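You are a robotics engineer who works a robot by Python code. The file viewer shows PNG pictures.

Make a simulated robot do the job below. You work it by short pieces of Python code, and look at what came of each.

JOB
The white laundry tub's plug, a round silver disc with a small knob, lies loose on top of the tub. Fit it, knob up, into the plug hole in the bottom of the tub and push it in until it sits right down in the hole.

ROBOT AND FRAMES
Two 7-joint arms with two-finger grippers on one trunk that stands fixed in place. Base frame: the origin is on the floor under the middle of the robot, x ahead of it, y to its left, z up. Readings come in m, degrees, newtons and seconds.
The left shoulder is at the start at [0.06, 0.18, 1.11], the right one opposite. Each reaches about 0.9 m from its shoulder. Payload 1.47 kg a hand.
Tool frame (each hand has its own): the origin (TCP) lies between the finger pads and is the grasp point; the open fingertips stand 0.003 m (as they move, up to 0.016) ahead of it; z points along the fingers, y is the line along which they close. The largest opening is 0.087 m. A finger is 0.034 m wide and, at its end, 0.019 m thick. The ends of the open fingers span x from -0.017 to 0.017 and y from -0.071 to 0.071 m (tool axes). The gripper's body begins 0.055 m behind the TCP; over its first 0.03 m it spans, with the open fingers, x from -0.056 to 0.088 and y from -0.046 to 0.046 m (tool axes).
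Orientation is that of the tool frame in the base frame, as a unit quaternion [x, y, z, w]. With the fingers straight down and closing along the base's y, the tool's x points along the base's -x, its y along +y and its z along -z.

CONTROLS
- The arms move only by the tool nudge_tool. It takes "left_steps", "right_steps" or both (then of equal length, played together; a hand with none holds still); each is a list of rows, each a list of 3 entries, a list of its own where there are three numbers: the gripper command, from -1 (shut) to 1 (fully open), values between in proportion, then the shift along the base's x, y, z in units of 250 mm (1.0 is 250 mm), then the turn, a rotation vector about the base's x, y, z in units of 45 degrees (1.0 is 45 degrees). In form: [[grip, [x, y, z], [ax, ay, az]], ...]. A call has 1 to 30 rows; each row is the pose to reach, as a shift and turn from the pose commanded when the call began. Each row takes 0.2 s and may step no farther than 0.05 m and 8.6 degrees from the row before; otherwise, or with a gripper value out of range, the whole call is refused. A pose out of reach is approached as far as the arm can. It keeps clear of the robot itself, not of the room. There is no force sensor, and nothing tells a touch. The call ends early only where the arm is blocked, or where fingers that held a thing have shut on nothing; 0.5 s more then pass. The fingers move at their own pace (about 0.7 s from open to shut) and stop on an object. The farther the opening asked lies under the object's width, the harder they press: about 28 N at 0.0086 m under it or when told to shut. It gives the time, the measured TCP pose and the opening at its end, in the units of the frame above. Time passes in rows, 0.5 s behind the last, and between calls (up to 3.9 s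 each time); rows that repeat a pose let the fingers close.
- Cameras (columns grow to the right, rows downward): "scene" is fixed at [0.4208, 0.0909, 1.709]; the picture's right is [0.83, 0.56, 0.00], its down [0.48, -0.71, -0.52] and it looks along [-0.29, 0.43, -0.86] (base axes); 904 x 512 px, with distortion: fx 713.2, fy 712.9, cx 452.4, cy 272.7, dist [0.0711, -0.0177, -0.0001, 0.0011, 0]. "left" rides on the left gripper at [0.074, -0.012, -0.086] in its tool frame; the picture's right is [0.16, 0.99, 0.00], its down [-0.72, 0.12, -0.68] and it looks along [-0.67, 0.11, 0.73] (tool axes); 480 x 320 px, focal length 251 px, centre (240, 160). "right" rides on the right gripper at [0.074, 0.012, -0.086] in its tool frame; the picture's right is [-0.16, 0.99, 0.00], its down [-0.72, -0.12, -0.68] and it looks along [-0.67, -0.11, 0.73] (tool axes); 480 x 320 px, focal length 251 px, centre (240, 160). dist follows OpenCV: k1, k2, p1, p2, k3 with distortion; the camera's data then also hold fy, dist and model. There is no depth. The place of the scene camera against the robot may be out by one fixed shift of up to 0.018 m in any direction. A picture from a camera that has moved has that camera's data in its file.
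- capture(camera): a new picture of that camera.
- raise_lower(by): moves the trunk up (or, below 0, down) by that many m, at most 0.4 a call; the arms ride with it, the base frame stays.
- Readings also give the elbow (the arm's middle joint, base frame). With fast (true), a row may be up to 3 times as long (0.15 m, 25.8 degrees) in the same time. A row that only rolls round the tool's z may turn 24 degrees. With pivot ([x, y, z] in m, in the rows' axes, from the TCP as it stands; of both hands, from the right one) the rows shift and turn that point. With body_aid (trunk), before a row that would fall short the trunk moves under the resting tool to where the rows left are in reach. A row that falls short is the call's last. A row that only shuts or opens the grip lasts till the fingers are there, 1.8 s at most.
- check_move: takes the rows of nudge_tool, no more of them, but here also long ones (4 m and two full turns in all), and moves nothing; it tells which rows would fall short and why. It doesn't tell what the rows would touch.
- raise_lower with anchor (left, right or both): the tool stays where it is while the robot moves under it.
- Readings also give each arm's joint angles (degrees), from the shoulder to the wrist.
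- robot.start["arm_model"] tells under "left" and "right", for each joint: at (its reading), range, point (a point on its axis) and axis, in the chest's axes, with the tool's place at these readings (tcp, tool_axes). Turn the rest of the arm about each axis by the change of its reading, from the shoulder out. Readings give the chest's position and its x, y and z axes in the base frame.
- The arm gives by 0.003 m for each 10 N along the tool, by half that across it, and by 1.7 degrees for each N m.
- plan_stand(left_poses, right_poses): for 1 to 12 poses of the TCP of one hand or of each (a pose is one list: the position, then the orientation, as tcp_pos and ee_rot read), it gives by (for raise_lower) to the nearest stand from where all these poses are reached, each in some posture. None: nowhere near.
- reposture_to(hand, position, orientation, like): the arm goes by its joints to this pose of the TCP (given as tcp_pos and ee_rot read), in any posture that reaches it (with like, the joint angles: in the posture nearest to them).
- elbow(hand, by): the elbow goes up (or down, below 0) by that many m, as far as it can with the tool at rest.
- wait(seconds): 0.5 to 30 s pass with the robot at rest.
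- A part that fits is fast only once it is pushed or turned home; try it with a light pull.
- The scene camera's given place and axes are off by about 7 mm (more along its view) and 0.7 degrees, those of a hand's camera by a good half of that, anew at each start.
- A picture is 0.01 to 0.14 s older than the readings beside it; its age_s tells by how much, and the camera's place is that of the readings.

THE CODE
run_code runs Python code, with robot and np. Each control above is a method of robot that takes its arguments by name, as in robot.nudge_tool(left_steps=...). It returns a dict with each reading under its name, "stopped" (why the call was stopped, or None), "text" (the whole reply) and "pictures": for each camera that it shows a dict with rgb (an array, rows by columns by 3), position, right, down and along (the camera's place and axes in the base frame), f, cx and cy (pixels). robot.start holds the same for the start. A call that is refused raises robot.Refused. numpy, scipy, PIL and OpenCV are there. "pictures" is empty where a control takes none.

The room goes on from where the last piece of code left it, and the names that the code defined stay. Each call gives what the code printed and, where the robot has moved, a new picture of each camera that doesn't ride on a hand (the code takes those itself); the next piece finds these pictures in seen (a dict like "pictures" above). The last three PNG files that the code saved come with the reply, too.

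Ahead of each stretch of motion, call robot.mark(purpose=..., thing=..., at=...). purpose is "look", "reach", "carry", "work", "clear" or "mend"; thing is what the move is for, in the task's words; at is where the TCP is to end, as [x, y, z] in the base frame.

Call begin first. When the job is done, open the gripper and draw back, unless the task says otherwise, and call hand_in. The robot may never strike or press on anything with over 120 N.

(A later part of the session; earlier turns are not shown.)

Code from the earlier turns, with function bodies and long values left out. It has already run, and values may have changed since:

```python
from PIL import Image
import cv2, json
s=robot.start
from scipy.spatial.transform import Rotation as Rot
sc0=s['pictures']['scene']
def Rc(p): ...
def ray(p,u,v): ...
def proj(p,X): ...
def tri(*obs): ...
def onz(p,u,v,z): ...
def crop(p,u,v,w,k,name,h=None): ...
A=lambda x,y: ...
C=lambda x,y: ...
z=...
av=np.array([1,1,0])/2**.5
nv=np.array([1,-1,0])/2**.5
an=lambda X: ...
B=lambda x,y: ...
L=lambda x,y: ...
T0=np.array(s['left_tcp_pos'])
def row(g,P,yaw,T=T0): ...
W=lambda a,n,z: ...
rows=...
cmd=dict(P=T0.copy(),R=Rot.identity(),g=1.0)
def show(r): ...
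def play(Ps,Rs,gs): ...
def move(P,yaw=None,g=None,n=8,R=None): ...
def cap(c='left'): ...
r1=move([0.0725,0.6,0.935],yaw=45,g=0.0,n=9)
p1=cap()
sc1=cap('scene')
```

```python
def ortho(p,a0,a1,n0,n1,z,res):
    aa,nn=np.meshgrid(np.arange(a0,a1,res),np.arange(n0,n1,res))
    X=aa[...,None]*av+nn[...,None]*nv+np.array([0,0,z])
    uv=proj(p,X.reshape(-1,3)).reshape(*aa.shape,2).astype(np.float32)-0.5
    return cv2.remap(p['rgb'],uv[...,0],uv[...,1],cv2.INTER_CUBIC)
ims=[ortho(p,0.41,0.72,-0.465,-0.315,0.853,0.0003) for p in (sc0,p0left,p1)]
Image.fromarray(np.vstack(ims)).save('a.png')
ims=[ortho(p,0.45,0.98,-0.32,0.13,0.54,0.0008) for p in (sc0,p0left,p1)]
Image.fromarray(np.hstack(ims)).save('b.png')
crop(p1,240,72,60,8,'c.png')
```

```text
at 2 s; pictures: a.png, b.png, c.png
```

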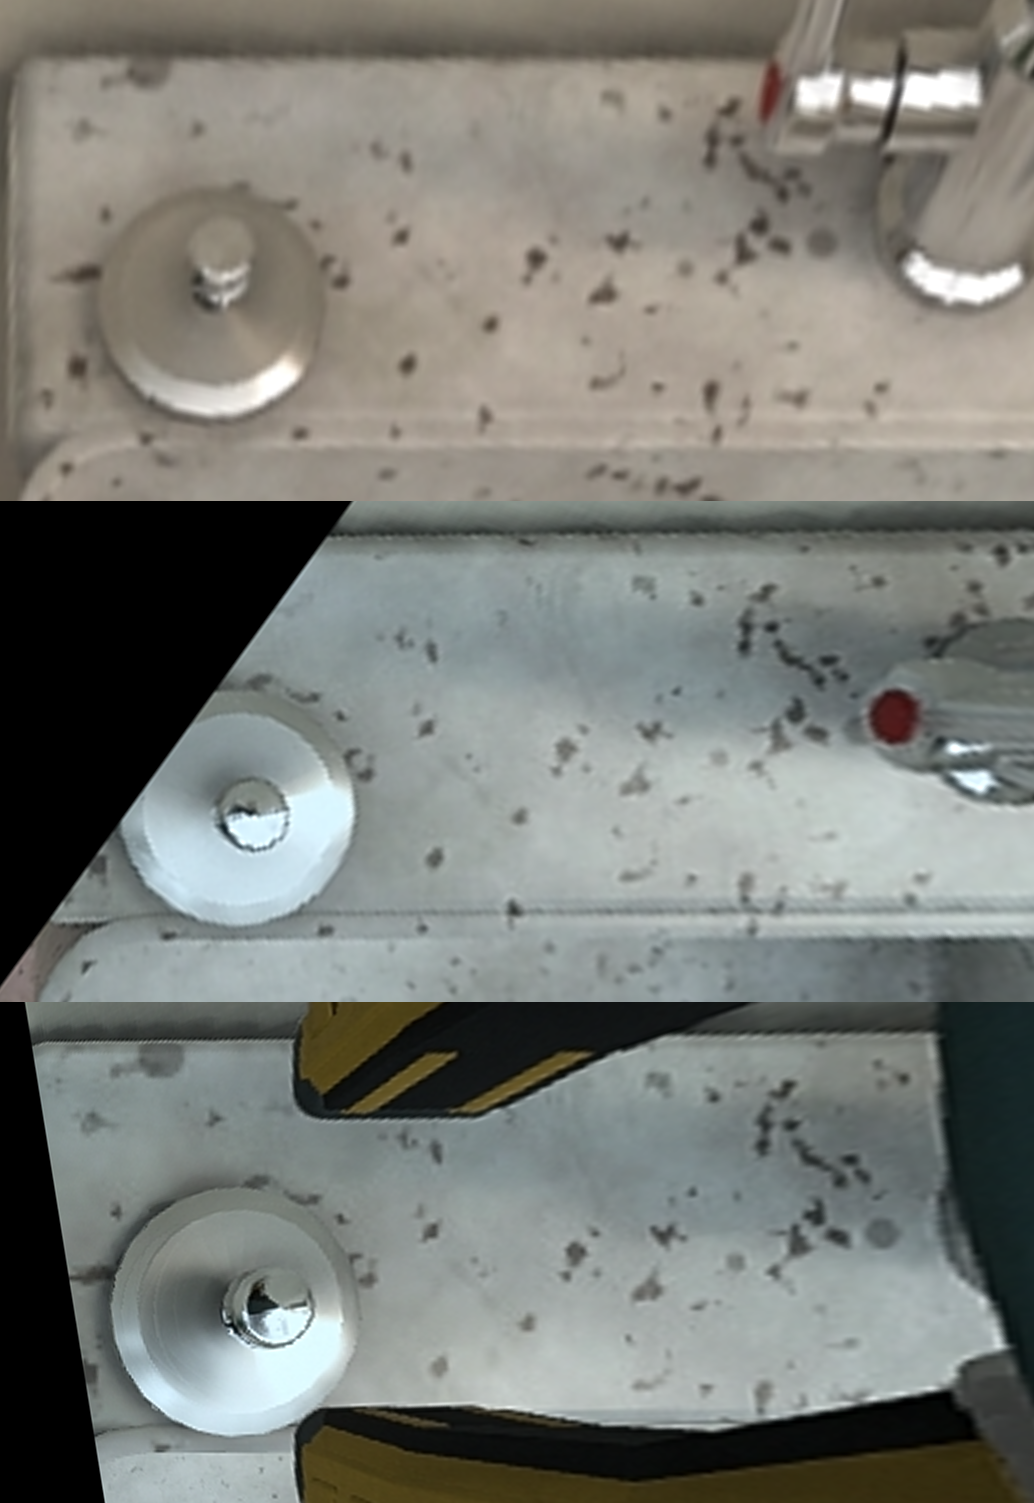

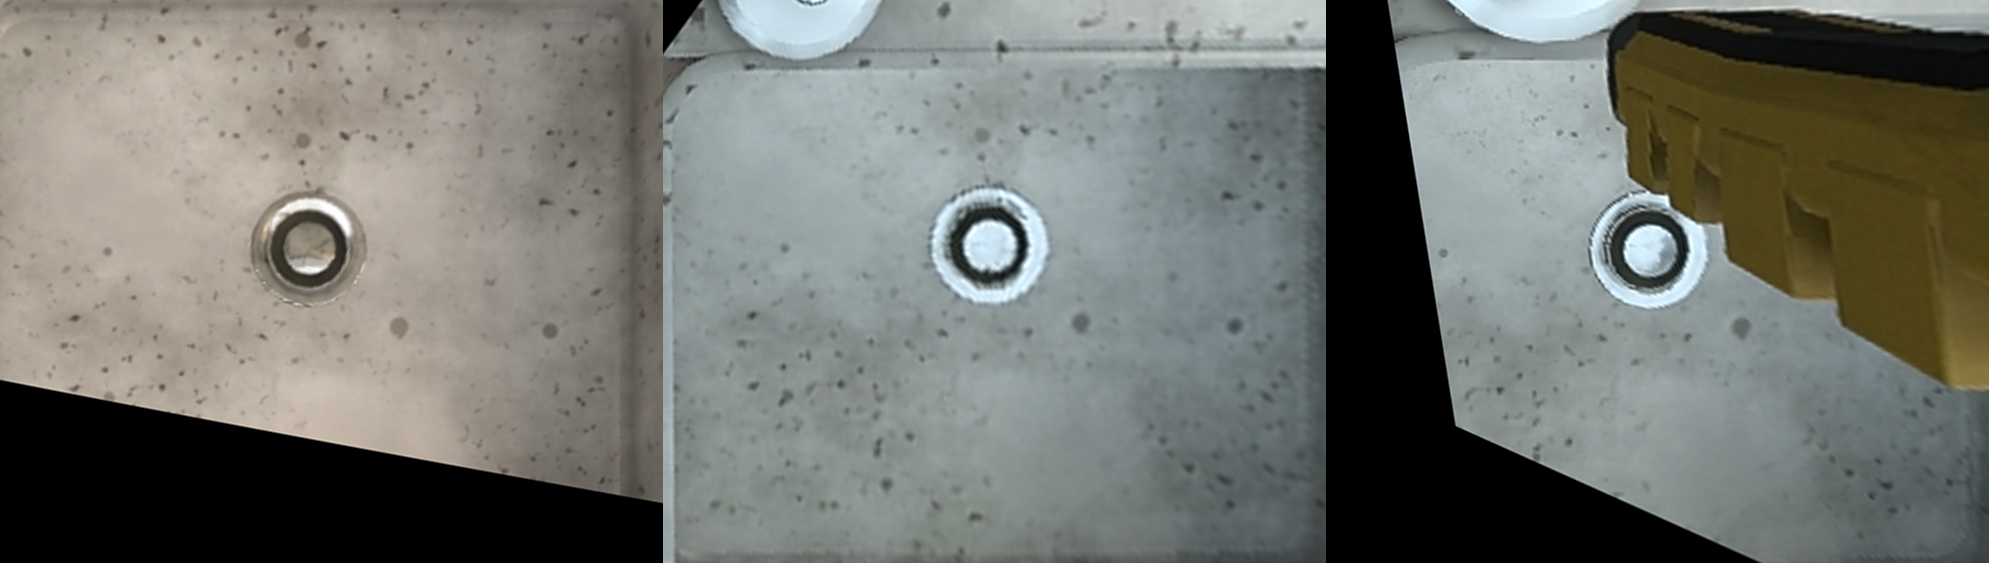

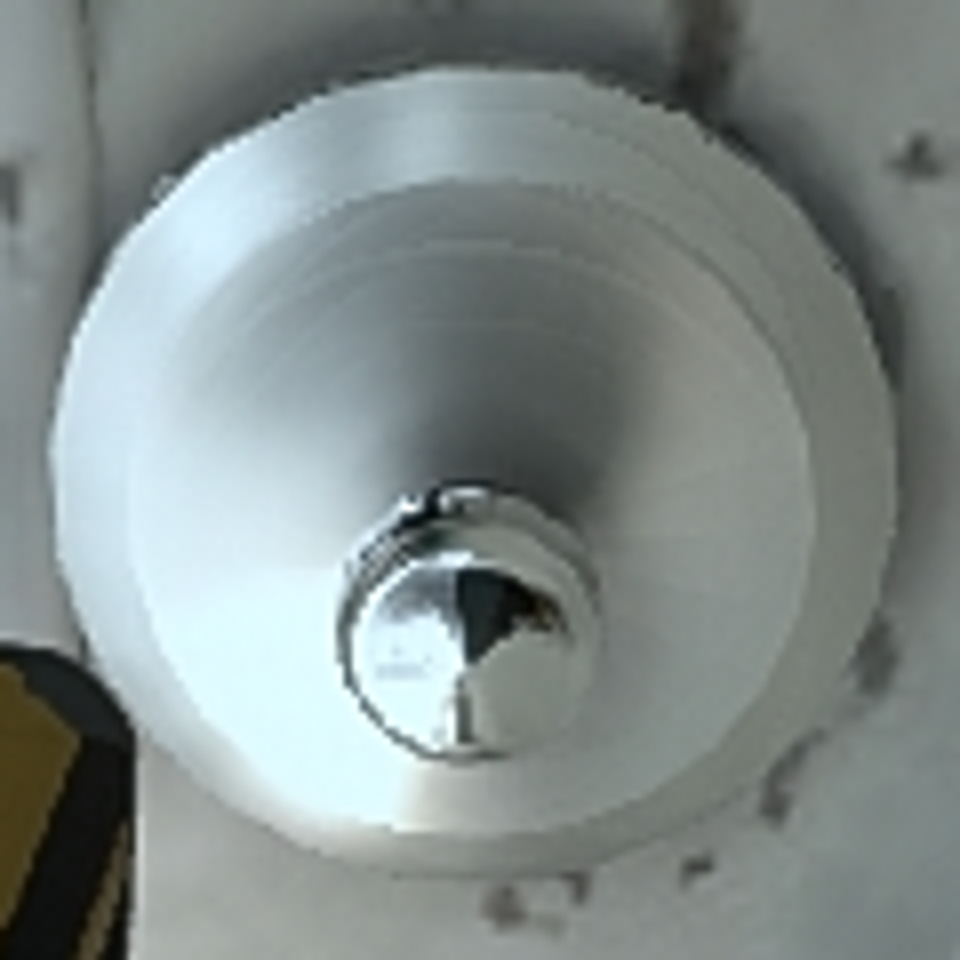

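```python
from scipy.optimize import least_squares
from scipy import ndimage as ndi
def blob(p,a,n,z,res=0.0003,sig=0.0015,win=0.003):
    w=0.015
    im=ortho(p,a-w,a+w,n-w,n+w,z,res).astype(float).mean(2)
    im=np.log(im+5)
    d=ndi.gaussian_filter(im,sig/res)-ndi.gaussian_filter(im,2.5*sig/res)
    c=int(round(w/res));k=int(win/res)
    sub=d[c-k:c+k+1,c-k:c+k+1]; i,j=np.unravel_index(sub.argmin(),sub.shape); i+=c-k;j+=c-k
    dj=0.5*(d[i,j-1]-d[i,j+1])/(d[i,j-1]-2*d[i,j]+d[i,j+1]); di=0.5*(d[i-1,j]-d[i+1,j])/(d[i-1,j]-2*d[i,j]+d[i+1,j])
    return proj(p,W(a-w+(j+np.clip(dj,-1,1))*res,n-w+(i+np.clip(di,-1,1))*res,z))[0]
views={'s':sc0,'l0':p0left,'l1':p1}
led=[[(402,236),(427,727),(430,1230)],[(407,364),(434,858),(438,1367)],[(490,324),(520,816),(528,1323)],[(536,259),(567,749),(576,1252)],[(620,242),(653,732),(666,1235)],[(604,293),(636,784),(650,1289)],[(406,161),(432,651),(437,1152)],[(685,269),(720,758),(736,1263)],[(781,245),(817,734),(838,1236)],[(760,225),(796,711),(816,1215)],[(821,243),None,(881,1233)],[(105,215),None,(117,1213)],[(198,129),None,(214,1119)],[(85,130),None,(92,1121)],[(146,439),(169,934),(162,1447)],[(300,433),(325,931),None],[(484,415),(514,909),None],[(319,224),(341,715),(341,1218)],[(666,114),(697,600),(713,1097)]]
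pts=[]
for tr in led:
    o={}
    for k,(name,xy) in enumerate(zip(['s','l0','l1'],tr)):
        if xy: o[name]=blob(views[name],0.41+xy[0]*0.0003,-0.465+(xy[1]-501*k)*0.0003,0.853)
    pts.append(('ledge',o))
flo=[[(399,326),(1080,322),(1741,327)],[(549,331),(1234,326),None],[(302,141),(982,135),None],[(107,251),(785,247),(1443,253)],[(345,134),(1025,130),None],[(75,318),(752,315),None],[(234,137),(912,131),(1573,133)],[(164,386),(841,384),(1499,388)],[(545,202),(1229,196),None],[(504,470),(1189,468),(1848,473)],[(599,379),(1285,376),None],[None,(886,484),(1544,489)],[None,(909,436),(1568,442)]]
for tr in flo:
    o={}
    for k,(name,xy) in enumerate(zip(['s','l0','l1'],tr)):
        if xy: o[name]=blob(views[name],0.45+(xy[0]-663*k)*0.0008,-0.32+xy[1]*0.0008,0.54,sig=0.003,win=0.004)
    pts.append(('floor',o))
def corr(p,x):
    R=Rc(p); q=dict(p); q['position']=p['position']+R@x[:3]
    R2=R@Rot.from_rotvec(x[3:6]).as_matrix(); q['right'],q['down'],q['along']=R2.T; return q
def BA(extra=None):
    hv=[k for k in views if k!='s']
    X0=[tri(*[(views[k],*uv) for k,uv in o.items()])[0] for t,o in pts]
    nb=14+6*len(hv)
    x0=np.r_[np.zeros(12),0.855,0.54,np.zeros(6*len(hv)),np.ravel(X0)]
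    def cams(x):
        c={'s':corr(views['s'],x[:6])}
        for i,k in enumerate(hv): c[k]=corr(views[k],x[6:12]+x[14+6*i:20+6*i])
        return c
    def f(x):
        c=cams(x); X=x[nb:].reshape(-1,3)
        r=[x[:3]/0.012,x[3:6]/np.radians(0.6),x[6:9]/0.003,x[9:12]/np.radians(0.35)]
        e=x[14:nb].reshape(-1,6); r+= [e[:,:3].ravel()/0.0004,e[:,3:].ravel()/np.radians(0.08)]
        for k in views:
            idx=[i for i,(t,o) in enumerate(pts) if k in o]
            if idx: r.append(((proj(c[k],X[idx])-np.array([pts[i][1][k] for i in idx]))/0.3).ravel())
        r.append([(X[i,2]-x[12])/0.0003 if t=='ledge' else (X[i,2]-x[13])/0.001 if t=='floor' else 0 for i,(t,o) in enumerate(pts)])
        if extra: r.append(extra(x,c))
        return np.concatenate(r)
    sol=least_squares(f,x0,loss='soft_l1',f_scale=2,x_scale=0.001)
    cov=np.linalg.inv(sol.jac.T@sol.jac); sd=np.sqrt(np.diag(cov))
    x=sol.x
    print('rms',np.sqrt(np.mean(sol.fun**2)),'max',np.abs(sol.fun).max())
    print('scene',x[:3],np.degrees(x[3:6]),sd[:3]);print('hand',x[6:9],np.degrees(x[9:12]),sd[6:9],np.degrees(sd[9:12]));print('z',x[12:14],sd[12:14])
    return x,cams(x)
xb,cc=BA()
D=lambda x,y:(180+x/8,12+y/8)
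print('knob top',tri((cc['s'],*A(476,368)),(cc['l0'],*C(503,362)),(cc['l1'],*D(466,665))))
print('hole',tri((cc['s'],566+485/12,380+480/12),(cc['l0'],*L(579,465)),(cc['l1'],320/3,287/3)))
```

```text
rms 0.5926665536822058 max 3.6114061034552947
scene [ 0.0028 -0.0102  0.0052] [-0.2046  0.1895 -0.4164] [0.005  0.0052 0.0055]
hand [-0.0021  0.0043  0.0039] [ 0.2495 -0.2042  0.0304] [0.0011 0.0027 0.0029] [0.1173 0.2501 0.2435]
z [0.8649 0.5515] [0.0041 0.0056]
knob top (array([0.0767, 0.5992, 0.8917]), [0.0001, 0.0004, 0.0004])
hole (array([0.4092, 0.5845, 0.5529]), [0.0012, 0.001, 0.0009])
at 2 s; pictures: none, as the robot has not moved
```

```python
def pose(r): return np.array(r['left_tcp_pos']),Rot.from_quat(r['left_ee_rot'])
def toolcam(p,r):
    T,R=pose(r); q=dict(p); q['position']=R.inv().apply(p['position']-T)
    for k in ['right','down','along']: q[k]=R.inv().apply(np.array(p[k]))
    return q
tc=toolcam(cc['l1'],r1); print(tc['position'],toolcam(p1,r1)['position'])
def onx(p,u,v,x):
    o,r=ray(p,u,v); return o+r*(x-o[0])/r[0]
for nm,t in [('corr',tc),('raw',toolcam(p1,r1))]:
    print(nm)
    for uv in [(545,287),(475,277),(403,280),(328,362),(285,442),(207,583),(515,545),(965,345),(1025,350),(1093,372),(1170,464),(1212,547),(1018,598)]:
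        print(uv,onx(t,uv[0]/3,uv[1]/3,0.017))
    for uv in [(165,190),(92,210),(42,230),(800,276),(865,302),(910,335)]:
        print('open',uv,onx(t,uv[0]/2,uv[1]/2,0.017))
Image.fromarray(p1['rgb']).crop((100,70,400,220)).resize((1800,900),Image.BICUBIC).save('a.png')
im=np.hstack([np.array(crop(sc0,415,75,80,6,'b.png')),np.array(crop(sc1,430,160,80,6,'b.png'))]);Image.fromarray(im).save('b.png')
```

```text
[ 0.0672 -0.015  -0.0868] [ 0.0733 -0.0139 -0.0868]
corr
(545, 287) [ 0.017  -0.03    0.0013]
(475, 277) [ 0.017  -0.0389  0.0013]
(403, 280) [ 0.017  -0.0468 -0.0018]
(328, 362) [ 0.017  -0.0488 -0.0203]
(285, 442) [ 0.017  -0.0479 -0.0332]
(207, 583) [ 0.017  -0.0468 -0.0499]
(515, 545) [ 0.017  -0.025  -0.0428]
(965, 345) [0.017  0.0266 0.0016]
(1025, 350) [0.017  0.0356 0.0025]
(1093, 372) [ 0.017   0.0443 -0.0009]
(1170, 464) [ 0.017   0.0469 -0.0194]
(1212, 547) [ 0.017   0.0453 -0.033 ]
(1018, 598) [ 0.017   0.0207 -0.0428]
open (165, 190) [ 0.017  -0.0624 -0.0077]
open (92, 210) [ 0.017  -0.0696 -0.0163]
open (42, 230) [ 0.017 -0.073 -0.023]
open (800, 276) [ 0.017   0.0567 -0.0077]
open (865, 302) [ 0.017   0.0671 -0.0137]
open (910, 335) [ 0.017   0.0708 -0.0221]
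raw
(545, 287) [ 0.017  -0.0302  0.0109]
(475, 277) [ 0.017  -0.04    0.0109]
(403, 280) [ 0.017  -0.0488  0.0074]
(328, 362) [ 0.017  -0.0512 -0.013 ]
(285, 442) [ 0.017  -0.0502 -0.0273]
(207, 583) [ 0.017  -0.0491 -0.0458]
(515, 545) [ 0.017  -0.0249 -0.0379]
(965, 345) [0.017  0.0328 0.0113]
(1025, 350) [0.017  0.0429 0.0124]
(1093, 372) [0.017  0.0527 0.0087]
(1170, 464) [ 0.017   0.0556 -0.0119]
(1212, 547) [ 0.017   0.0539 -0.027 ]
(1018, 598) [ 0.017   0.0263 -0.038 ]
open (165, 190) [ 0.017  -0.0662  0.0009]
open (92, 210) [ 0.017  -0.0742 -0.0087]
open (42, 230) [ 0.017 -0.078 -0.016]
open (800, 276) [0.017  0.0666 0.0011]
open (865, 302) [ 0.017   0.0783 -0.0055]
open (910, 335) [ 0.017   0.0825 -0.0149]
at 2 s; pictures: a.png, b.png
```

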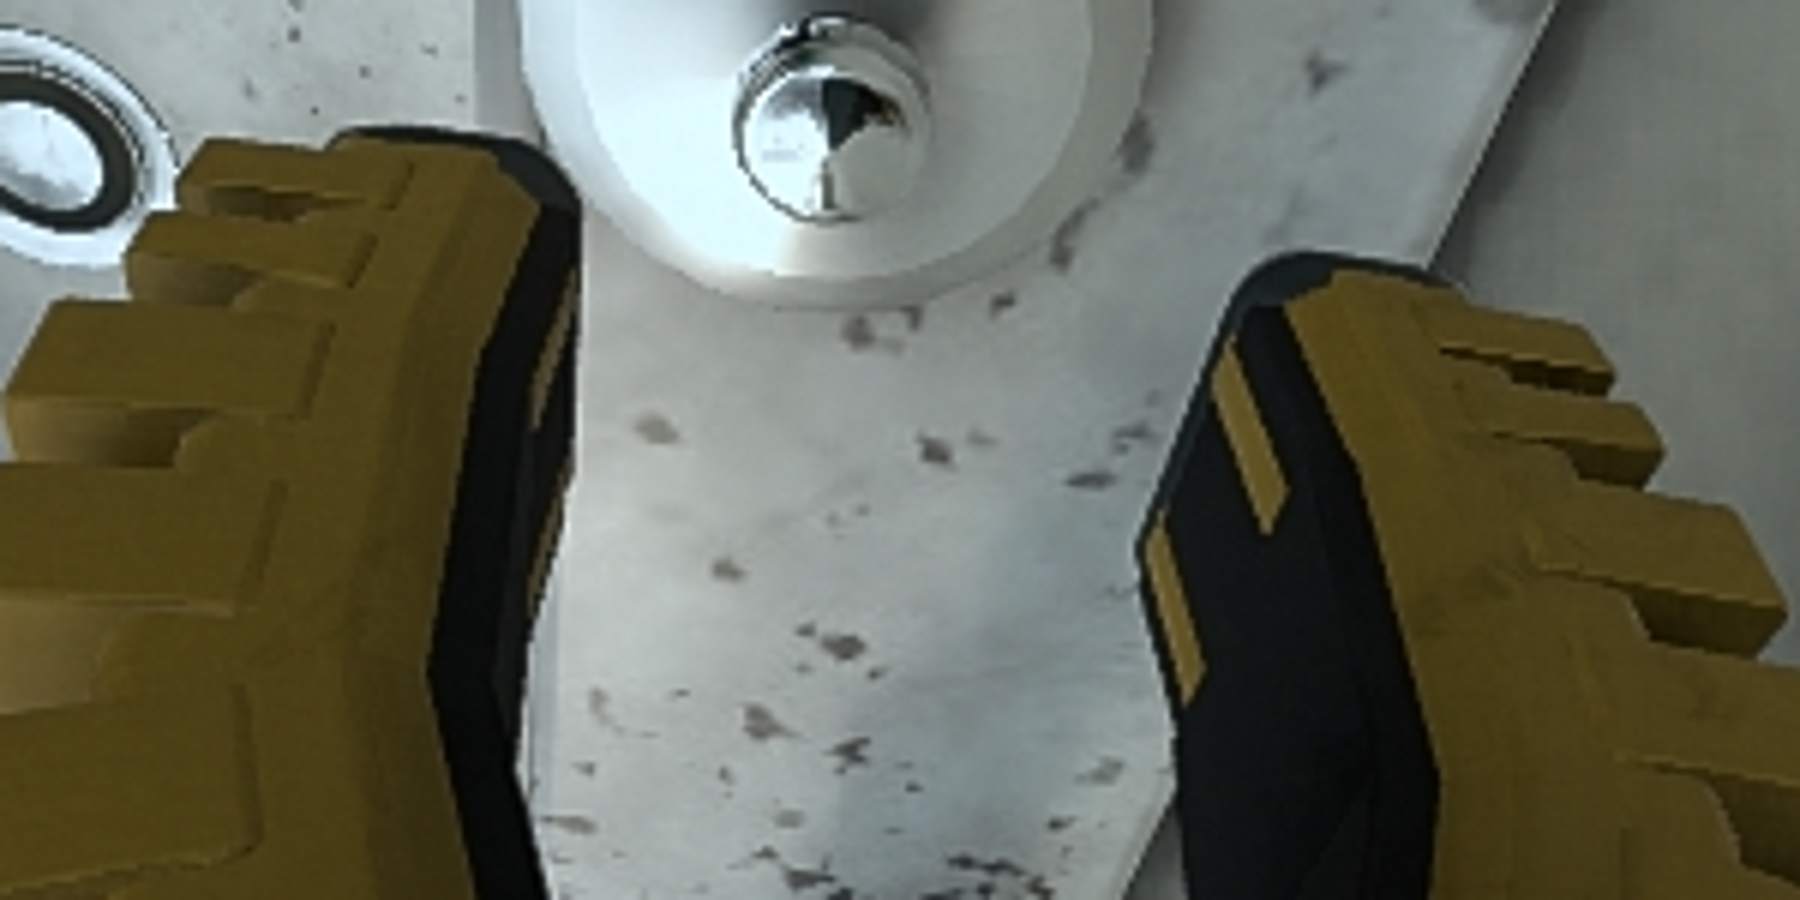

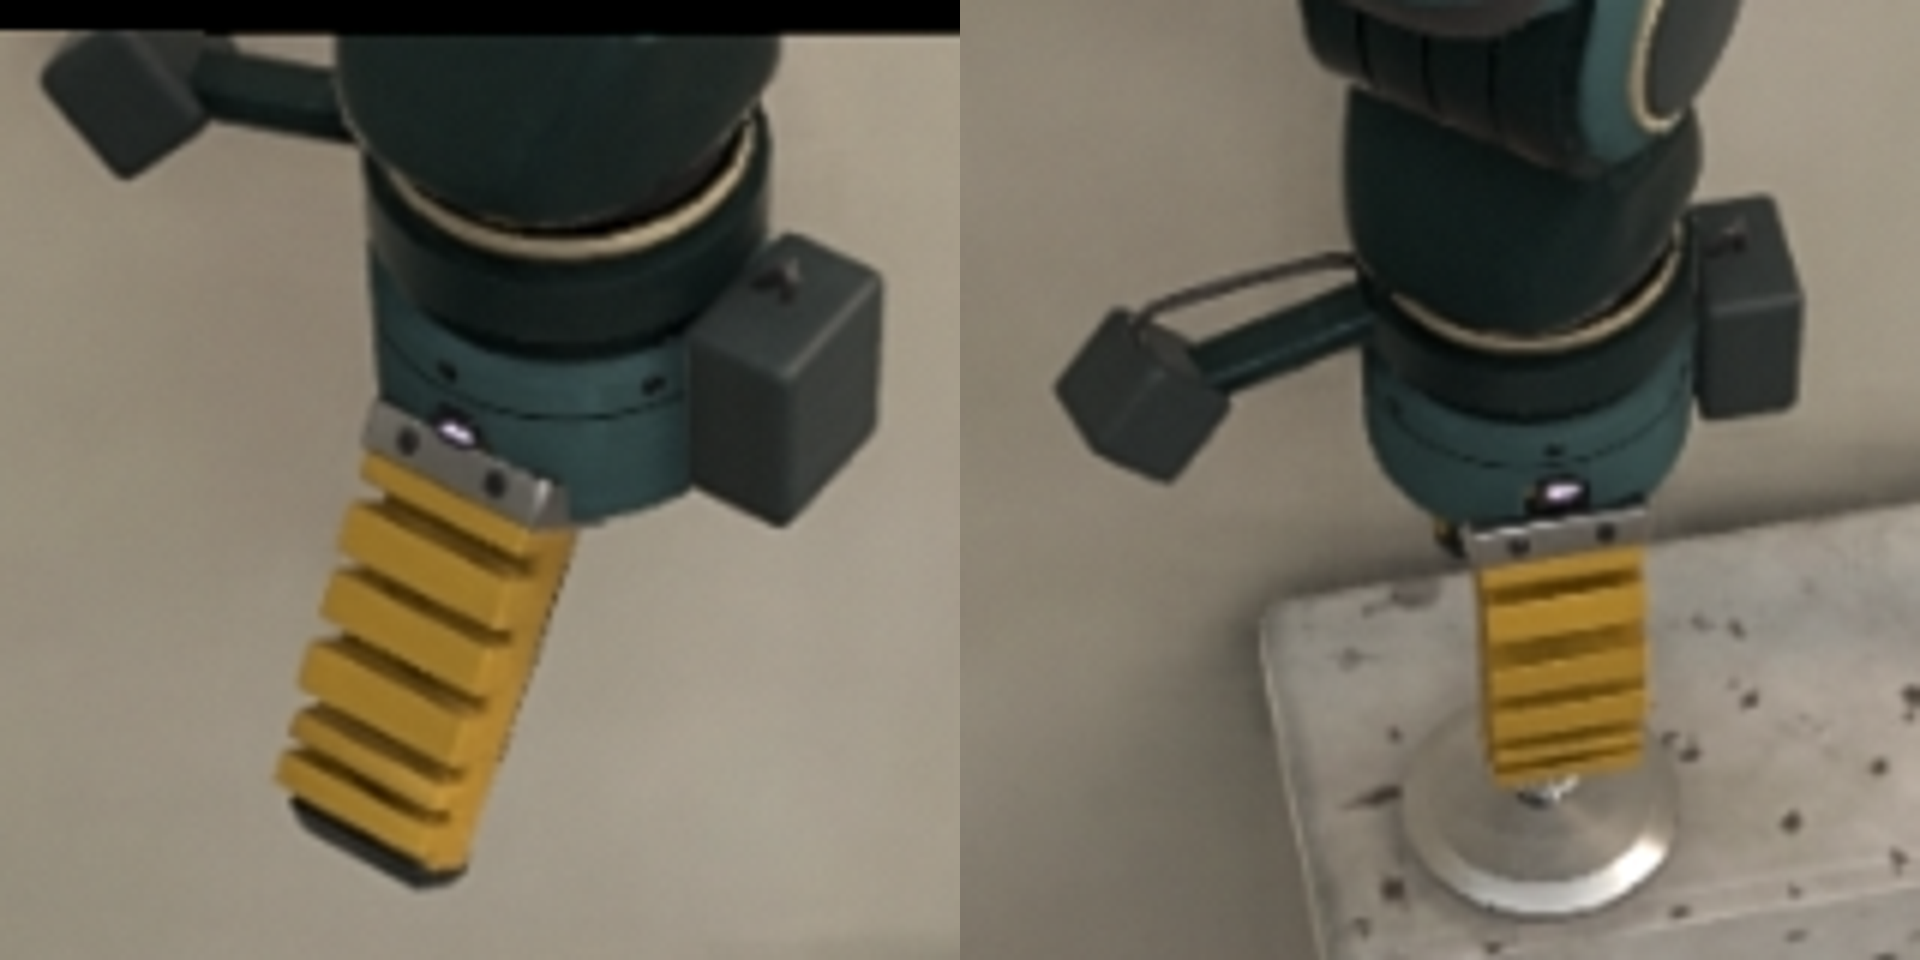

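```python
tcn=toolcam(p0left,s); CP=np.array([0.0737,-0.012,-0.0859]); CR=Rc(tcn)
def tcp_of(p):
    R=Rc(p)@CR.T; return p['position']-R@CP,R
print(tcp_of(p1)[0],Rot.from_matrix(tcp_of(p1)[1]).as_quat())
print(robot.capture(camera='left')['text'])
E0=lambda x,y:(335+x/6,-5+y/6); E1=lambda x,y:(350+(x-960)/6,80+y/6); F=lambda x,y:(100+x/6,70+y/6)
# gripper features: (initial tool xyz, prior on x, [(camera, hand view giving the pose, sign x, sign y, uv)])
gf=[([0.0165,-0.048,0.003],(0.0168,0.0005),[('s','l1',1,1,E1(1497,790)),('s','l1',-1,1,E1(1643,765)),('h','l1',1,1,F(208,141)),('h','l1',1,-1,F(1583,325))]),
    ([0.0165,-0.075,-0.02],(0.0168,0.0005),[('s','l0',1,1,E0(276,779)),('s','l0',-1,1,E0(428,858)),('h','l0',1,1,(21,115)),('h','l0',1,-1,(455.5,167.5))]),
    ([0,-0.033,-0.08],(0,0.0005),[('s','l0',1,1,E0(447,372)),('s','l1',1,1,E1(1553,450))]),
    ([-0.056,-0.015,-0.1],(-0.0555,0.001),[('s','l0',1,1,E0(788,378)),('s','l1',1,1,E1(1798,293))]),
    ([-0.056,-0.015,-0.06],(-0.0555,0.001),[('s','l0',1,1,E0(783,527)),('s','l1',1,1,E1(1795,410))]),
    ([-0.04,0,-0.1],(-0.04,0.1),[('s','l0',1,1,E0(790,268)),('s','l1',1,1,E1(1737,226))]),
    ([0.09,-0.02,-0.09],(0.09,0.1),[('s','l0',1,1,E0(42,78)),('s','l1',1,1,E1(1055,388))]),
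    ([0.08,-0.02,-0.07],(0.08,0.1),[('s','l0',1,1,E0(127,181)),('s','l1',1,1,E1(1168,484))])]
def BA():
    hv=[k for k in views if k!='s']
    X0=[tri(*[(views[k],*uv) for k,uv in o.items()])[0] for t,o in pts]
    nb=14+6*len(hv); ng=nb+3*len(gf)
    x0=np.r_[np.zeros(12),0.858,0.545,np.zeros(6*len(hv)),np.ravel([g[0] for g in gf]),np.ravel(X0)]
    def cams(x):
        c={'s':corr(views['s'],x[:6])}; t={}
        for i,k in enumerate(hv):
            b=corr(views[k],x[14+6*i:20+6*i]); t[k]=tcp_of(b); c[k]=corr(b,x[6:12])
        return c,t
    def f(x,pr=False):
        c,t=cams(x); X=x[ng:].reshape(-1,3); G=x[nb:ng].reshape(-1,3)
        r=[x[:3]/0.012,x[3:6]/np.radians(0.6),x[6:9]/0.0025,x[9:12]/np.radians(0.3)]
        e=x[14:nb].reshape(-1,6); r+= [e[:,:3].ravel()/0.0004,e[:,3:].ravel()/np.radians(0.08)]
        for k in views:
            idx=[i for i,(tt,o) in enumerate(pts) if k in o]
            if idx: r.append(((proj(c[k],X[idx])-np.array([pts[i][1][k] for i in idx]))/0.35).ravel())
        r.append([(X[i,2]-x[12])/0.0003 if tt=='ledge' else (X[i,2]-x[13])/0.001 if tt=='floor' else 0 for i,(tt,o) in enumerate(pts)])
        for g,Y in zip(gf,G):
            r.append([(Y[0]-g[1][0])/g[1][1]])
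            for cam,k,sx,sy,uv in g[2]:
                Xw=t[k][0]+t[k][1]@(Y*[sx,sy,1])
                d=proj(c['s' if cam=='s' else k],Xw)[0]-uv
                r.append(d/(0.5 if cam=='s' else 1.0))
                if pr: print(Y,cam,k,d)
        return np.concatenate(r)
    sol=least_squares(f,x0,loss='soft_l1',f_scale=2,x_scale=0.001)
    sd=np.sqrt(np.diag(np.linalg.inv(sol.jac.T@sol.jac))); x=sol.x; f(x,True)
    print('rms',np.sqrt(np.mean(sol.fun**2)),'max',np.abs(sol.fun).max())
    print('scene',x[:3],np.degrees(x[3:6]),sd[:3]);print('hand',x[6:9],'tool',CR@x[6:9],np.degrees(x[9:12]),sd[6:9],np.degrees(sd[9:12]));print('z',x[12:14],sd[12:14])
    return (x,*cams(x))
xb,cc,tt=BA()
print('knob top',tri((cc['s'],*A(476,368)),(cc['l0'],*C(503,362)),(cc['l1'],*D(466,665))))
print('hole',tri((cc['s'],566+485/12,380+480/12),(cc['l0'],*L(579,465)),(cc['l1'],320/3,287/3)))
def fitcircle(obs,x0):
    def f(x):
        return [ (np.linalg.norm(onz(p,*uv,x[2])[:2]-x[:2])-x[3])/np.linalg.norm(p['position']-x[:3])*p['f'] for p,uv in obs]
    so=least_squares(f,x0,x_scale=0.001); return so.x,round(float(np.sqrt(np.mean(so.fun**2))),2)
rim=[(cc['l1'],D(*q)) for q in [(470,66),(230,140),(90,295),(52,460),(100,670),(250,820),(470,878),(700,810),(850,650),(897,470),(850,275),(690,115)]]+[(cc['l0'],C(*q)) for q in [(141,280),(200,500),(330,625),(480,660),(640,620),(790,470),(838,280),(190,90)]]+[(cc['s'],A(*q)) for q in [(203,490),(260,620),(480,712),(700,625),(752,480),(680,325),(480,262),(280,330)]]
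print('rim',fitcircle(rim,[0.075,0.6,0.86,0.034]))
inn=[(cc['l1'],D(*q)) for q in [(470,178),(300,225),(130,500),(200,710),(450,832),(700,755),(815,520),(740,295)]]+[(cc['l0'],C(*q)) for q in [(213,280),(480,600),(780,270),(700,60),(290,75),(715,485)]]+[(cc['s'],A(*q)) for q in [(480,645),(350,615),(620,605),(680,555)]]
print('inner',fitcircle(inn,[0.075,0.6,0.86,0.028]))
kn=[(cc['l1'],D(*q)) for q in [(337,630),(380,725),(470,760),(570,715),(602,630)]]+[(cc['l0'],C(*q)) for q in [(395,360),(500,478),(610,350),(570,440),(420,435)]]+[(cc['s'],A(*q)) for q in [(398,375),(478,310),(556,375)]]
print('knob',fitcircle(kn,[0.075,0.6,0.88,0.01]))
```

```text
[0.073  0.6002 0.9377] [-0.3823  0.924  -0.0017  0.0023]
taken
[ 0.0165 -0.0468  0.0022] s l1 [-0.2082 -0.3282]
[ 0.0165 -0.0468  0.0022] s l1 [-0.2527  0.0165]
[ 0.0165 -0.0468  0.0022] h l1 [-0.4669 -0.4942]
[ 0.0165 -0.0468  0.0022] h l1 [-0.1794 -0.1062]
[ 0.017  -0.0734 -0.0204] s l0 [-0.1331 -0.0821]
[ 0.017  -0.0734 -0.0204] s l0 [-0.2928  0.017 ]
[ 0.017  -0.0734 -0.0204] h l0 [ 0.2071 -0.1304]
[ 0.017  -0.0734 -0.0204] h l0 [-0.0644  0.2714]
[ 0.0006 -0.036  -0.0958] s l0 [0.0366 0.1598]
[ 0.0006 -0.036  -0.0958] s l1 [ 0.5202 -0.2343]
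[-0.0546 -0.0143 -0.1066] s l0 [ 0.1439 -0.1242]
[-0.0546 -0.0143 -0.1066] s l1 [0.2114 0.1942]
[-0.0549 -0.0158 -0.0741] s l0 [-0.1771  0.478 ]
[-0.0549 -0.0158 -0.0741] s l1 [ 0.0473 -0.7352]
[-0.0445  0.0009 -0.1132] s l0 [-0.0994  0.1892]
[-0.0445  0.0009 -0.1132] s l1 [-0.0263 -0.2742]
[ 0.1006 -0.0183 -0.0997] s l0 [ 0.4394 -1.1515]
[ 0.1006 -0.0183 -0.0997] s l1 [0.1136 8.9711]
[ 0.0794 -0.0242 -0.0898] s l0 [-0.1823  0.3603]
[ 0.0794 -0.0242 -0.0898] s l1 [-0.0541 -0.5012]
rms 1.228840090122745 max 17.94225131032067
scene [ 0.0019 -0.0055  0.0034] [-0.0057  0.1878 -0.1671] [0.0024 0.004  0.0047]
hand [-0.002   0.0038  0.0033] tool [-0.0053 -0.0012 -0.0002] [ 0.2673 -0.4717  0.179 ] [0.0005 0.0023 0.0024] [0.1076 0.1895 0.1258]
z [0.8645 0.5527] [0.0035 0.0045]
knob top (array([0.0767, 0.5984, 0.8912]), [0.0001, 0.0004, 0.0004])
hole (array([0.4086, 0.5814, 0.5541]), [0.0012, 0.001, 0.001])
rim (array([0.077 , 0.5985, 0.8683, 0.0337]), 0.41)
inner (array([0.0768, 0.5984, 0.8718, 0.027 ]), 0.35)
knob (array([0.0768, 0.5983, 0.8885, 0.0096]), 0.32)
at 2 s; pictures: none, as the robot has not moved
```

```python
del gf[6]
import io,contextlib
xb,cc,tt=BA()
def tool_of(c,t):
    q=dict(c); q['position']=t[1].T@(c['position']-t[0])
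    for k in ['right','down','along']: q[k]=t[1].T@np.array(c[k])
    return q
tc=tool_of(cc['l1'],tt['l1']); print(tc['position'],tt['l1'][0])
def f(Y):
    return np.ravel([proj(tc,Y*[sx,sy,1])[0]-F(*uv) for sx,sy,uv in [(1,1,(1236,295)),(-1,1,(1137,540)),(1,-1,(581,210)),(-1,-1,(577,465))]])
so=least_squares(f,[0.014,0.022,0.005]); print('tip',so.x,so.fun)
def f(Y):
    return np.ravel([proj(tc,Y*[sx,sy,1])[0]-F(*uv) for sx,sy,uv in [(1,1,(1360,470)),(1,-1,(481,352))]])
so=least_squares(f,[0.014,0.022,0.005]); print('pad end',so.x,so.fun)
print('knob top',tri((cc['s'],*A(476,368)),(cc['l0'],*C(503,362)),(cc['l1'],*D(466,665))))
K=tri((cc['s'],*A(476,368)),(cc['l0'],*C(503,362)),(cc['l1'],*D(466,665)))[0]
for dz in [0,0.003,0.006,0.009,0.012,0.015,0.018,0.021]:
    print(dz,[(proj(cc['s'],K-[0,0,dz]+r*np.array([0.56,-0.83,0]))[0]-[407,173])*12 for r in (0,0.005,0.0096)])
```

```text
[ 0.0165 -0.0467  0.0018] s l1 [-0.2503 -0.3184]
[ 0.0165 -0.0467  0.0018] s l1 [-0.2693  0.0239]
[ 0.0165 -0.0467  0.0018] h l1 [-0.4271 -0.5037]
[ 0.0165 -0.0467  0.0018] h l1 [-0.1445 -0.0745]
[ 0.017  -0.0733 -0.0206] s l0 [-0.0552 -0.0957]
[ 0.017  -0.0733 -0.0206] s l0 [-0.2396  0.0217]
[ 0.017  -0.0733 -0.0206] h l0 [ 0.1193 -0.1985]
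[ 0.017  -0.0733 -0.0206] h l0 [-0.0803  0.2588]
[ 0.0006 -0.036  -0.0962] s l0 [0.0911 0.0613]
[ 0.0006 -0.036  -0.0962] s l1 [ 0.5607 -0.096 ]
[-0.0544 -0.0145 -0.1071] s l0 [ 0.1974 -0.2012]
[-0.0544 -0.0145 -0.1071] s l1 [0.2519 0.3134]
[-0.0548 -0.016  -0.0746] s l0 [-0.1434  0.4239]
[-0.0548 -0.016  -0.0746] s l1 [ 0.0842 -0.6306]
[-0.0443  0.0008 -0.1136] s l0 [-0.0545  0.1019]
[-0.0443  0.0008 -0.1136] s l1 [-0.0141 -0.1461]
[ 0.0792 -0.0242 -0.0899] s l0 [-0.1265  0.2425]
[ 0.0792 -0.0242 -0.0899] s l1 [-0.0372 -0.3285]
rms 0.537560884835216 max 3.28212592260562
scene [ 0.001  -0.0072  0.0051] [-0.0732  0.2451 -0.1873] [0.0024 0.004  0.0048]
hand [-0.0021  0.004   0.0034] tool [-0.0055 -0.0013 -0.0002] [ 0.2615 -0.4348  0.1764] [0.0005 0.0023 0.0025] [0.1066 0.1871 0.1255]
z [0.8649 0.553 ] [0.0036 0.0045]
[ 0.0682 -0.0133 -0.0861] [0.0728 0.6002 0.9374]
tip [0.012  0.0235 0.0068] [-1.2873  0.1091 -0.2594 -0.603  -0.3069 -0.2458 -1.3574  0.8382]
pad end [ 0.0154  0.0262 -0.0161] [ 0.096  -0.7758 -0.0906  0.7316]
knob top (array([0.0768, 0.5985, 0.8915]), [0.0001, 0.0004, 0.0004])
0 [array([475.3643, 368.6615]), array([475.2859, 403.0128]), array([475.2135, 434.7664])]
0.003 [array([475.4033, 383.8179]), array([475.3252, 418.1179]), array([475.2532, 449.824 ])]
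0.006 [array([475.4422, 398.8964]), array([475.3644, 433.1454]), array([475.2927, 464.804 ])]
0.009 [array([475.4808, 413.8978]), array([475.4035, 448.0959]), array([475.3321, 479.707 ])]
0.012 [array([475.5193, 428.8227]), array([475.4423, 462.9699]), array([475.3712, 494.5338])]
0.015 [array([475.5577, 443.6716]), array([475.481 , 477.7681]), array([475.4103, 509.2848])]
0.018 [array([475.5958, 458.4451]), array([475.5195, 492.4911]), array([475.4491, 523.9607])]
0.021 [array([475.6338, 473.1439]), array([475.5579, 507.1394]), array([475.4878, 538.562 ])]
at 2 s; pictures: none, as the robot has not moved
```

```python
robot.mark(purpose='reach',thing="the plug's knob",at=[0.0768,0.5985,0.888])
r2=move([0.0768,0.5983,0.8865],g=-0.28,n=6)
p2=cap(); sc2=cap('scene')
print(tcp_of(p2)[0],Rot.from_matrix(tcp_of(p2)[1]).as_quat())
def circ(c,r,n=72): 
    t=np.linspace(0,2*np.pi,n,endpoint=False); return np.array(c)+r*np.c_[np.cos(t),np.sin(t),0*t]
def overlay(p,sets,k=3,name='a.png',box=None):
    im=np.array(Image.fromarray(p['rgb']).resize((p['rgb'].shape[1]*k,p['rgb'].shape[0]*k),Image.BICUBIC))
    for X,col in sets:
        for u,v in proj(p,X): cv2.circle(im,(int(u*k),int(v*k)),1,col,-1)
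    if box: im=im[box[1]*k:box[3]*k,box[0]*k:box[2]*k]
    Image.fromarray(im).save(name)
c2=corr(p2,xb[6:12])
overlay(c2,[(circ([0.0769,0.5985,0.8686],0.0337),(255,0,0)),(circ([0.0769,0.5985,0.8888],0.0096,24),(0,255,0))])
crop(sc2,445,190,60,8,'b.png')
```

```text
stopped None
time_s 3.9
left_tcp_pos [0.0772, 0.5988, 0.8871]
left_ee_rot [-0.382, 0.924, -0.002, 0.002]
left_opening 0.0325
left_joint angles [74.8, 18.4, -14.9, 119.0, 10.6, 23.5, -52.2]
left_elbow [0.09, 0.4327, 1.3726]
chest position [0.03, -0.0009, 1.1098]
[0.0777 0.5989 0.8881] [-0.3818  0.9242 -0.      0.0016]
at 4 s; pictures: scene, a.png, b.png
```

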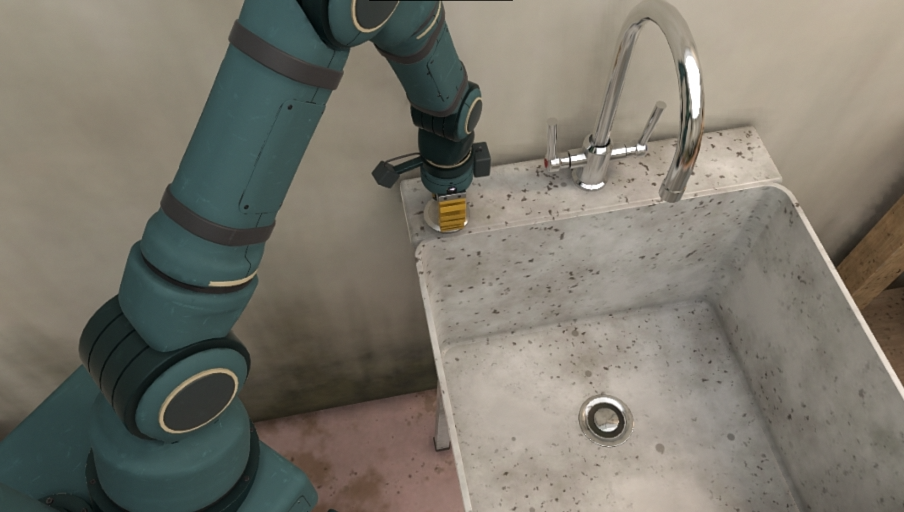

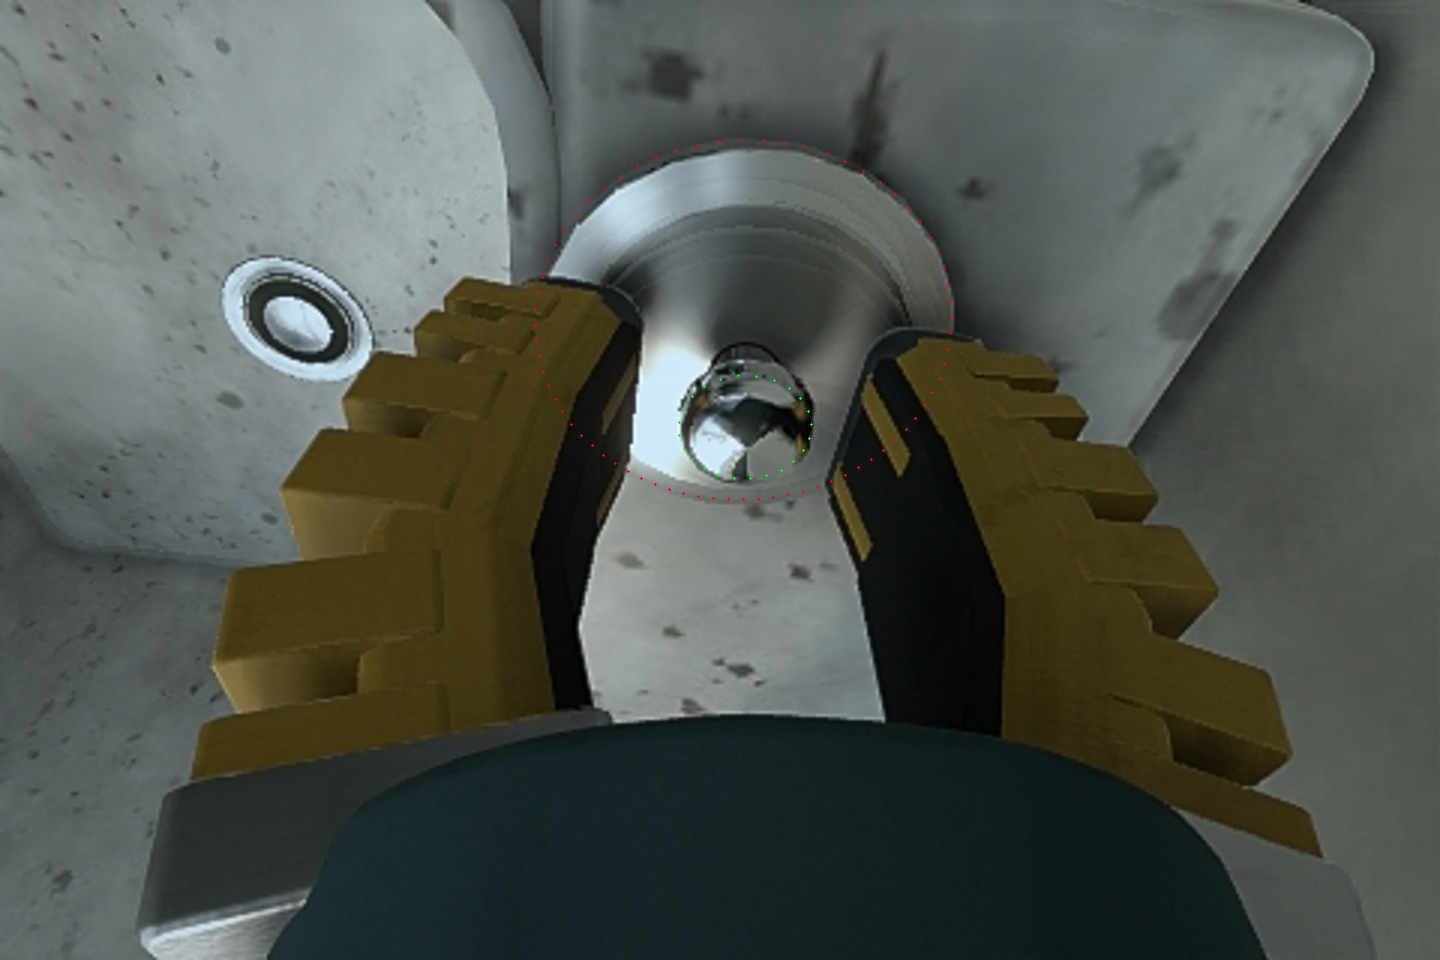

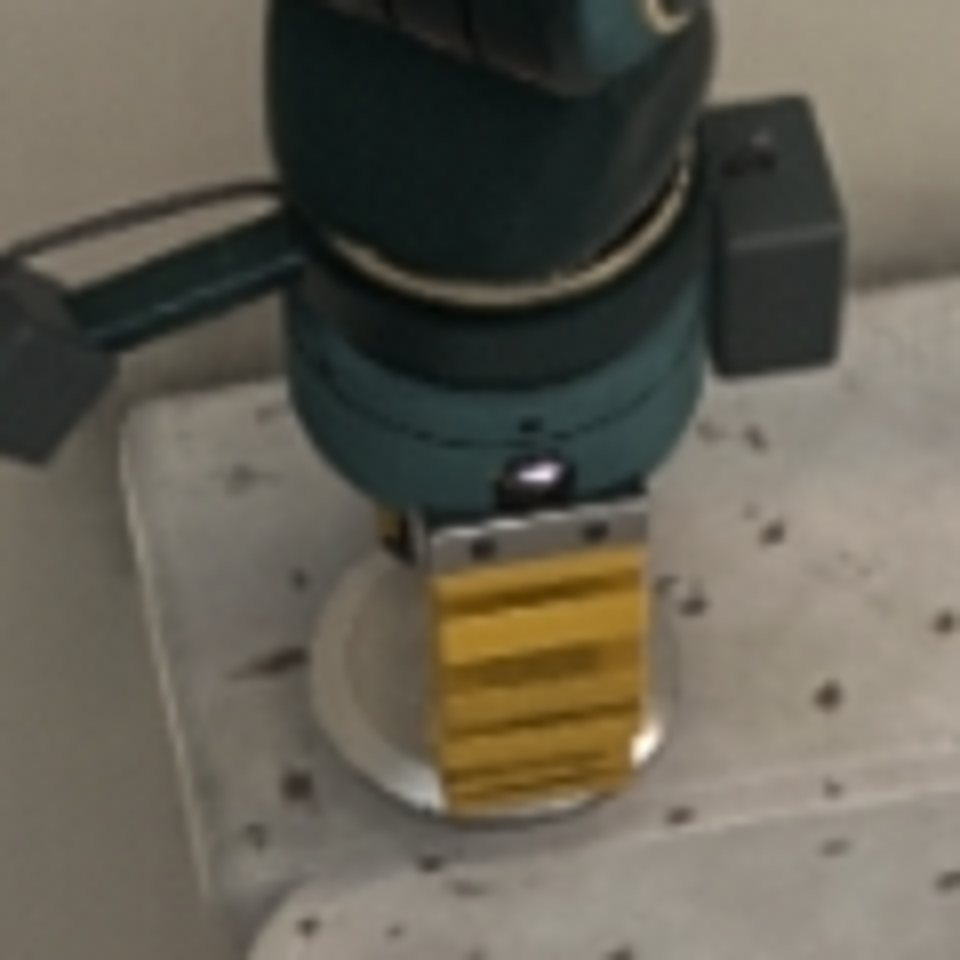

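```python
robot.mark(purpose='reach',thing="the plug's knob",at=[0.0768,0.5985,0.8855])
r3=move([0.0766,0.5983,0.8845],g=-1,n=3)
p3=cap()
print(tcp_of(p3)[0],Rot.from_matrix(tcp_of(p3)[1]).as_quat())
c3=corr(p3,xb[6:12])
overlay(c3,[(circ([0.0769,0.5985,0.8686],0.0337),(255,0,0)),(circ([0.0769,0.5985,0.8888],0.0096,24),(0,255,0))])
```

```text
stopped None
time_s 5.1
left_tcp_pos [0.0764, 0.5987, 0.8889]
left_ee_rot [-0.38, 0.925, -0.001, 0.002]
left_opening 0.0068
left_joint angles [75.0, 18.3, -14.7, 118.9, 10.7, 23.6, -52.6]
left_elbow [0.0876, 0.4298, 1.374]
chest position [0.0299, 0.0005, 1.1089]
[0.0768 0.5979 0.8882] [-0.3807  0.9247 -0.0001  0.003 ]
at 5 s; pictures: scene, a.png
```

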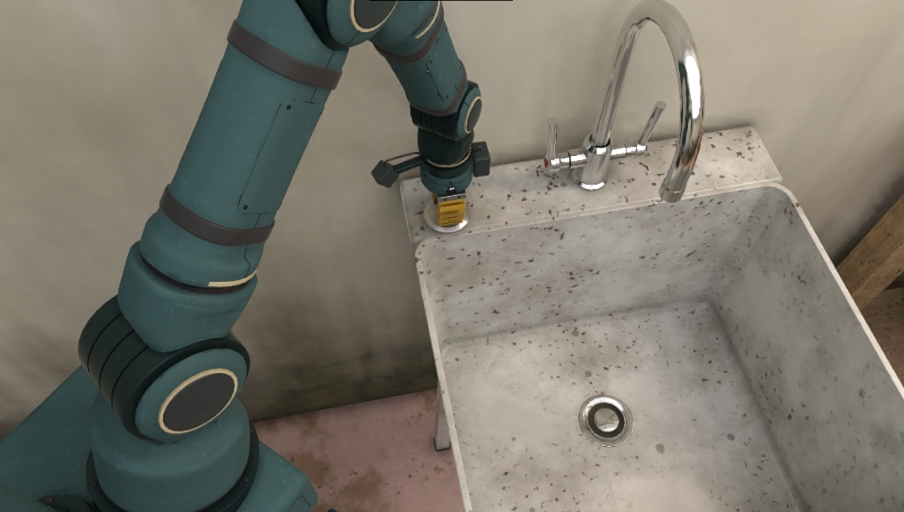

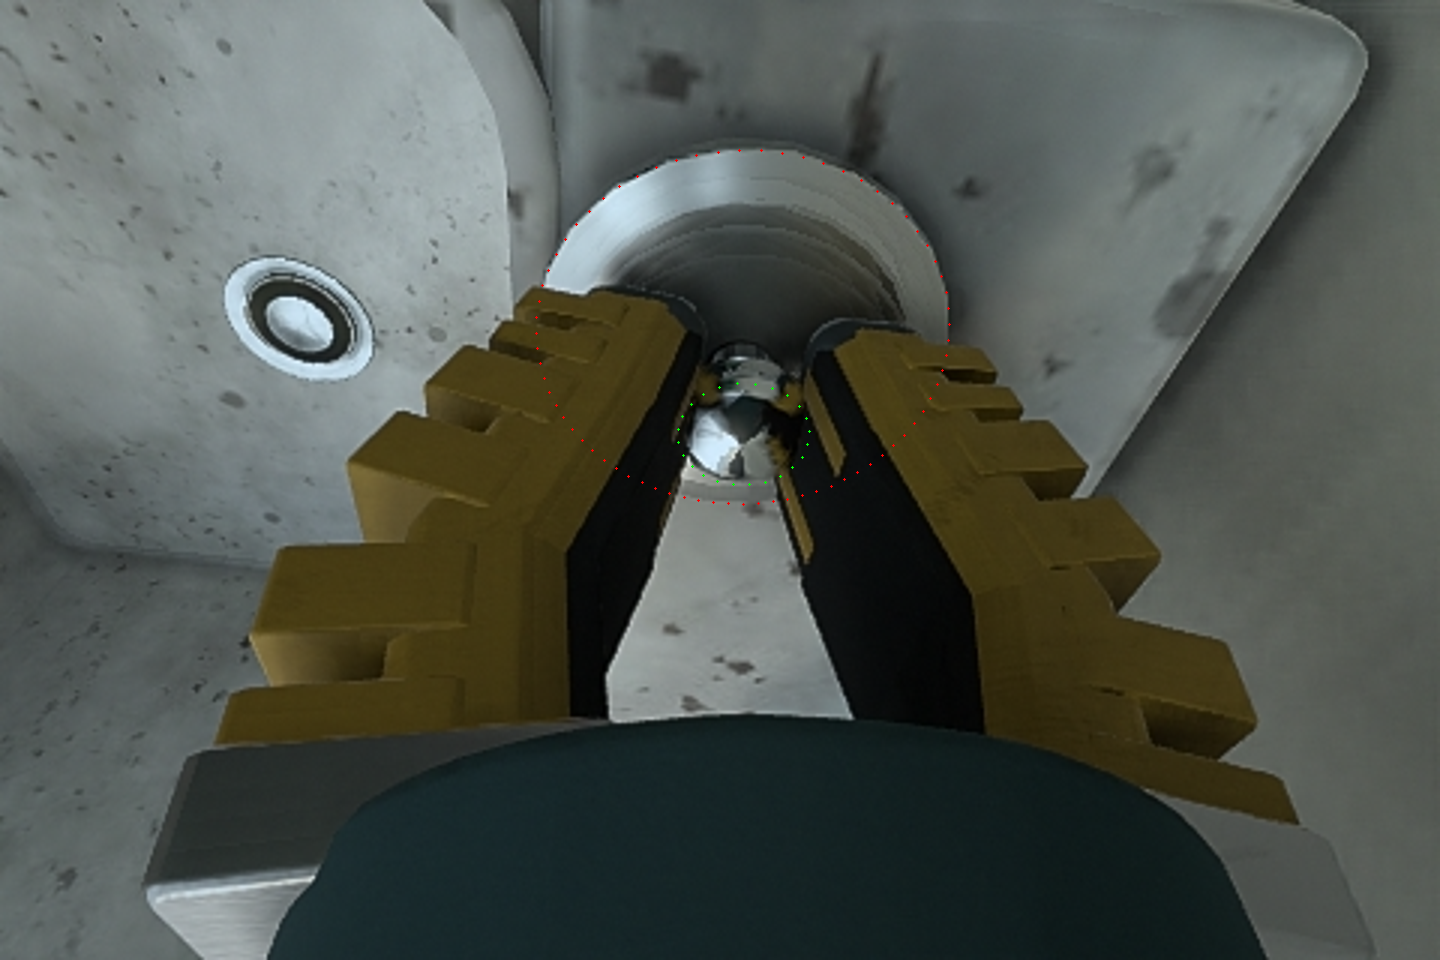

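```python
from scipy.interpolate import CubicSpline
def path(wps,n):
    P=np.vstack([cmd['P'],wps]); d=np.r_[0,np.cumsum(np.linalg.norm(np.diff(P,axis=0),axis=1))]
    cs=CubicSpline(d,P,bc_type='natural'); t=np.arange(1,n+1)/n; return cs(d[-1]*t*t*(3-2*t))
Ps=path([W(0.481,-0.364,0.912),W(0.515,-0.295,0.93),W(0.565,-0.19,0.875),W(0.63,-0.135,0.76),W(0.685,-0.123,0.67),np.array([0.4086,0.5816,0.62])],20)
print(np.array([an(p) for p in Ps])); print(np.linalg.norm(np.diff(Ps,axis=0),axis=1).max())
ck=robot.check_move(left_steps=[[-1,list((p-cmd['P'])/0.25),[0,0,0]] for p in Ps])['text']; print(ck)
if 'every row' in ck:
    robot.mark(purpose='carry',thing="the plug, to the plug hole",at=[0.4086,0.5816,0.62])
    r4=play(Ps,[cmd['R']]*len(Ps),[-1]*len(Ps))
    p4=cap(); sc4=cap('scene'); c4=corr(p4,xb[6:12])
    print(tcp_of(p4)[0],Rot.from_matrix(tcp_of(p4)[1]).as_quat())
    overlay(c4,[(circ([0.4086,0.5816,0.554],0.046),(255,0,0)),(circ([0.4086,0.5816,0.554],0.031),(0,255,0))])
    crop(sc4,606,400,70,7,'b.png')
```

```text
[[ 0.4776 -0.3686  0.8886]
 [ 0.4788 -0.3673  0.9001]
 [ 0.4821 -0.3621  0.9154]
 [ 0.4901 -0.3468  0.9273]
 [ 0.5034 -0.3198  0.9318]
 [ 0.5192 -0.2858  0.9285]
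 [ 0.5341 -0.2522  0.9188]
 [ 0.5482 -0.2213  0.9025]
 [ 0.5623 -0.1944  0.8798]
 [ 0.5778 -0.1723  0.8514]
 [ 0.595  -0.1551  0.8193]
 [ 0.6138 -0.1424  0.786 ]
 [ 0.6339 -0.1336  0.7541]
 [ 0.6539 -0.128   0.7249]
 [ 0.671  -0.1247  0.698 ]
 [ 0.6836 -0.1231  0.6733]
 [ 0.6915 -0.1225  0.6516]
 [ 0.6964 -0.1224  0.6347]
 [ 0.6992 -0.1223  0.6238]
 [ 0.7002 -0.1223  0.62  ]]
0.04031302412274939
every row is in reach
stopped None
time_s 9.5
left_tcp_pos [0.4093, 0.582, 0.6187]
left_ee_rot [-0.382, 0.924, -0.002, 0.002]
left_opening 0.0052
left_joint angles [46.5, 69.9, -13.0, 71.9, -1.4, 23.2, -3.3]
left_elbow [0.2974, 0.4583, 1.1062]
chest position [0.0304, 0.0004, 1.1104]
[0.4098 0.5823 0.6188] [-0.3822  0.9241 -0.0013  0.0016]
at 9 s; pictures: scene, a.png, b.png
```

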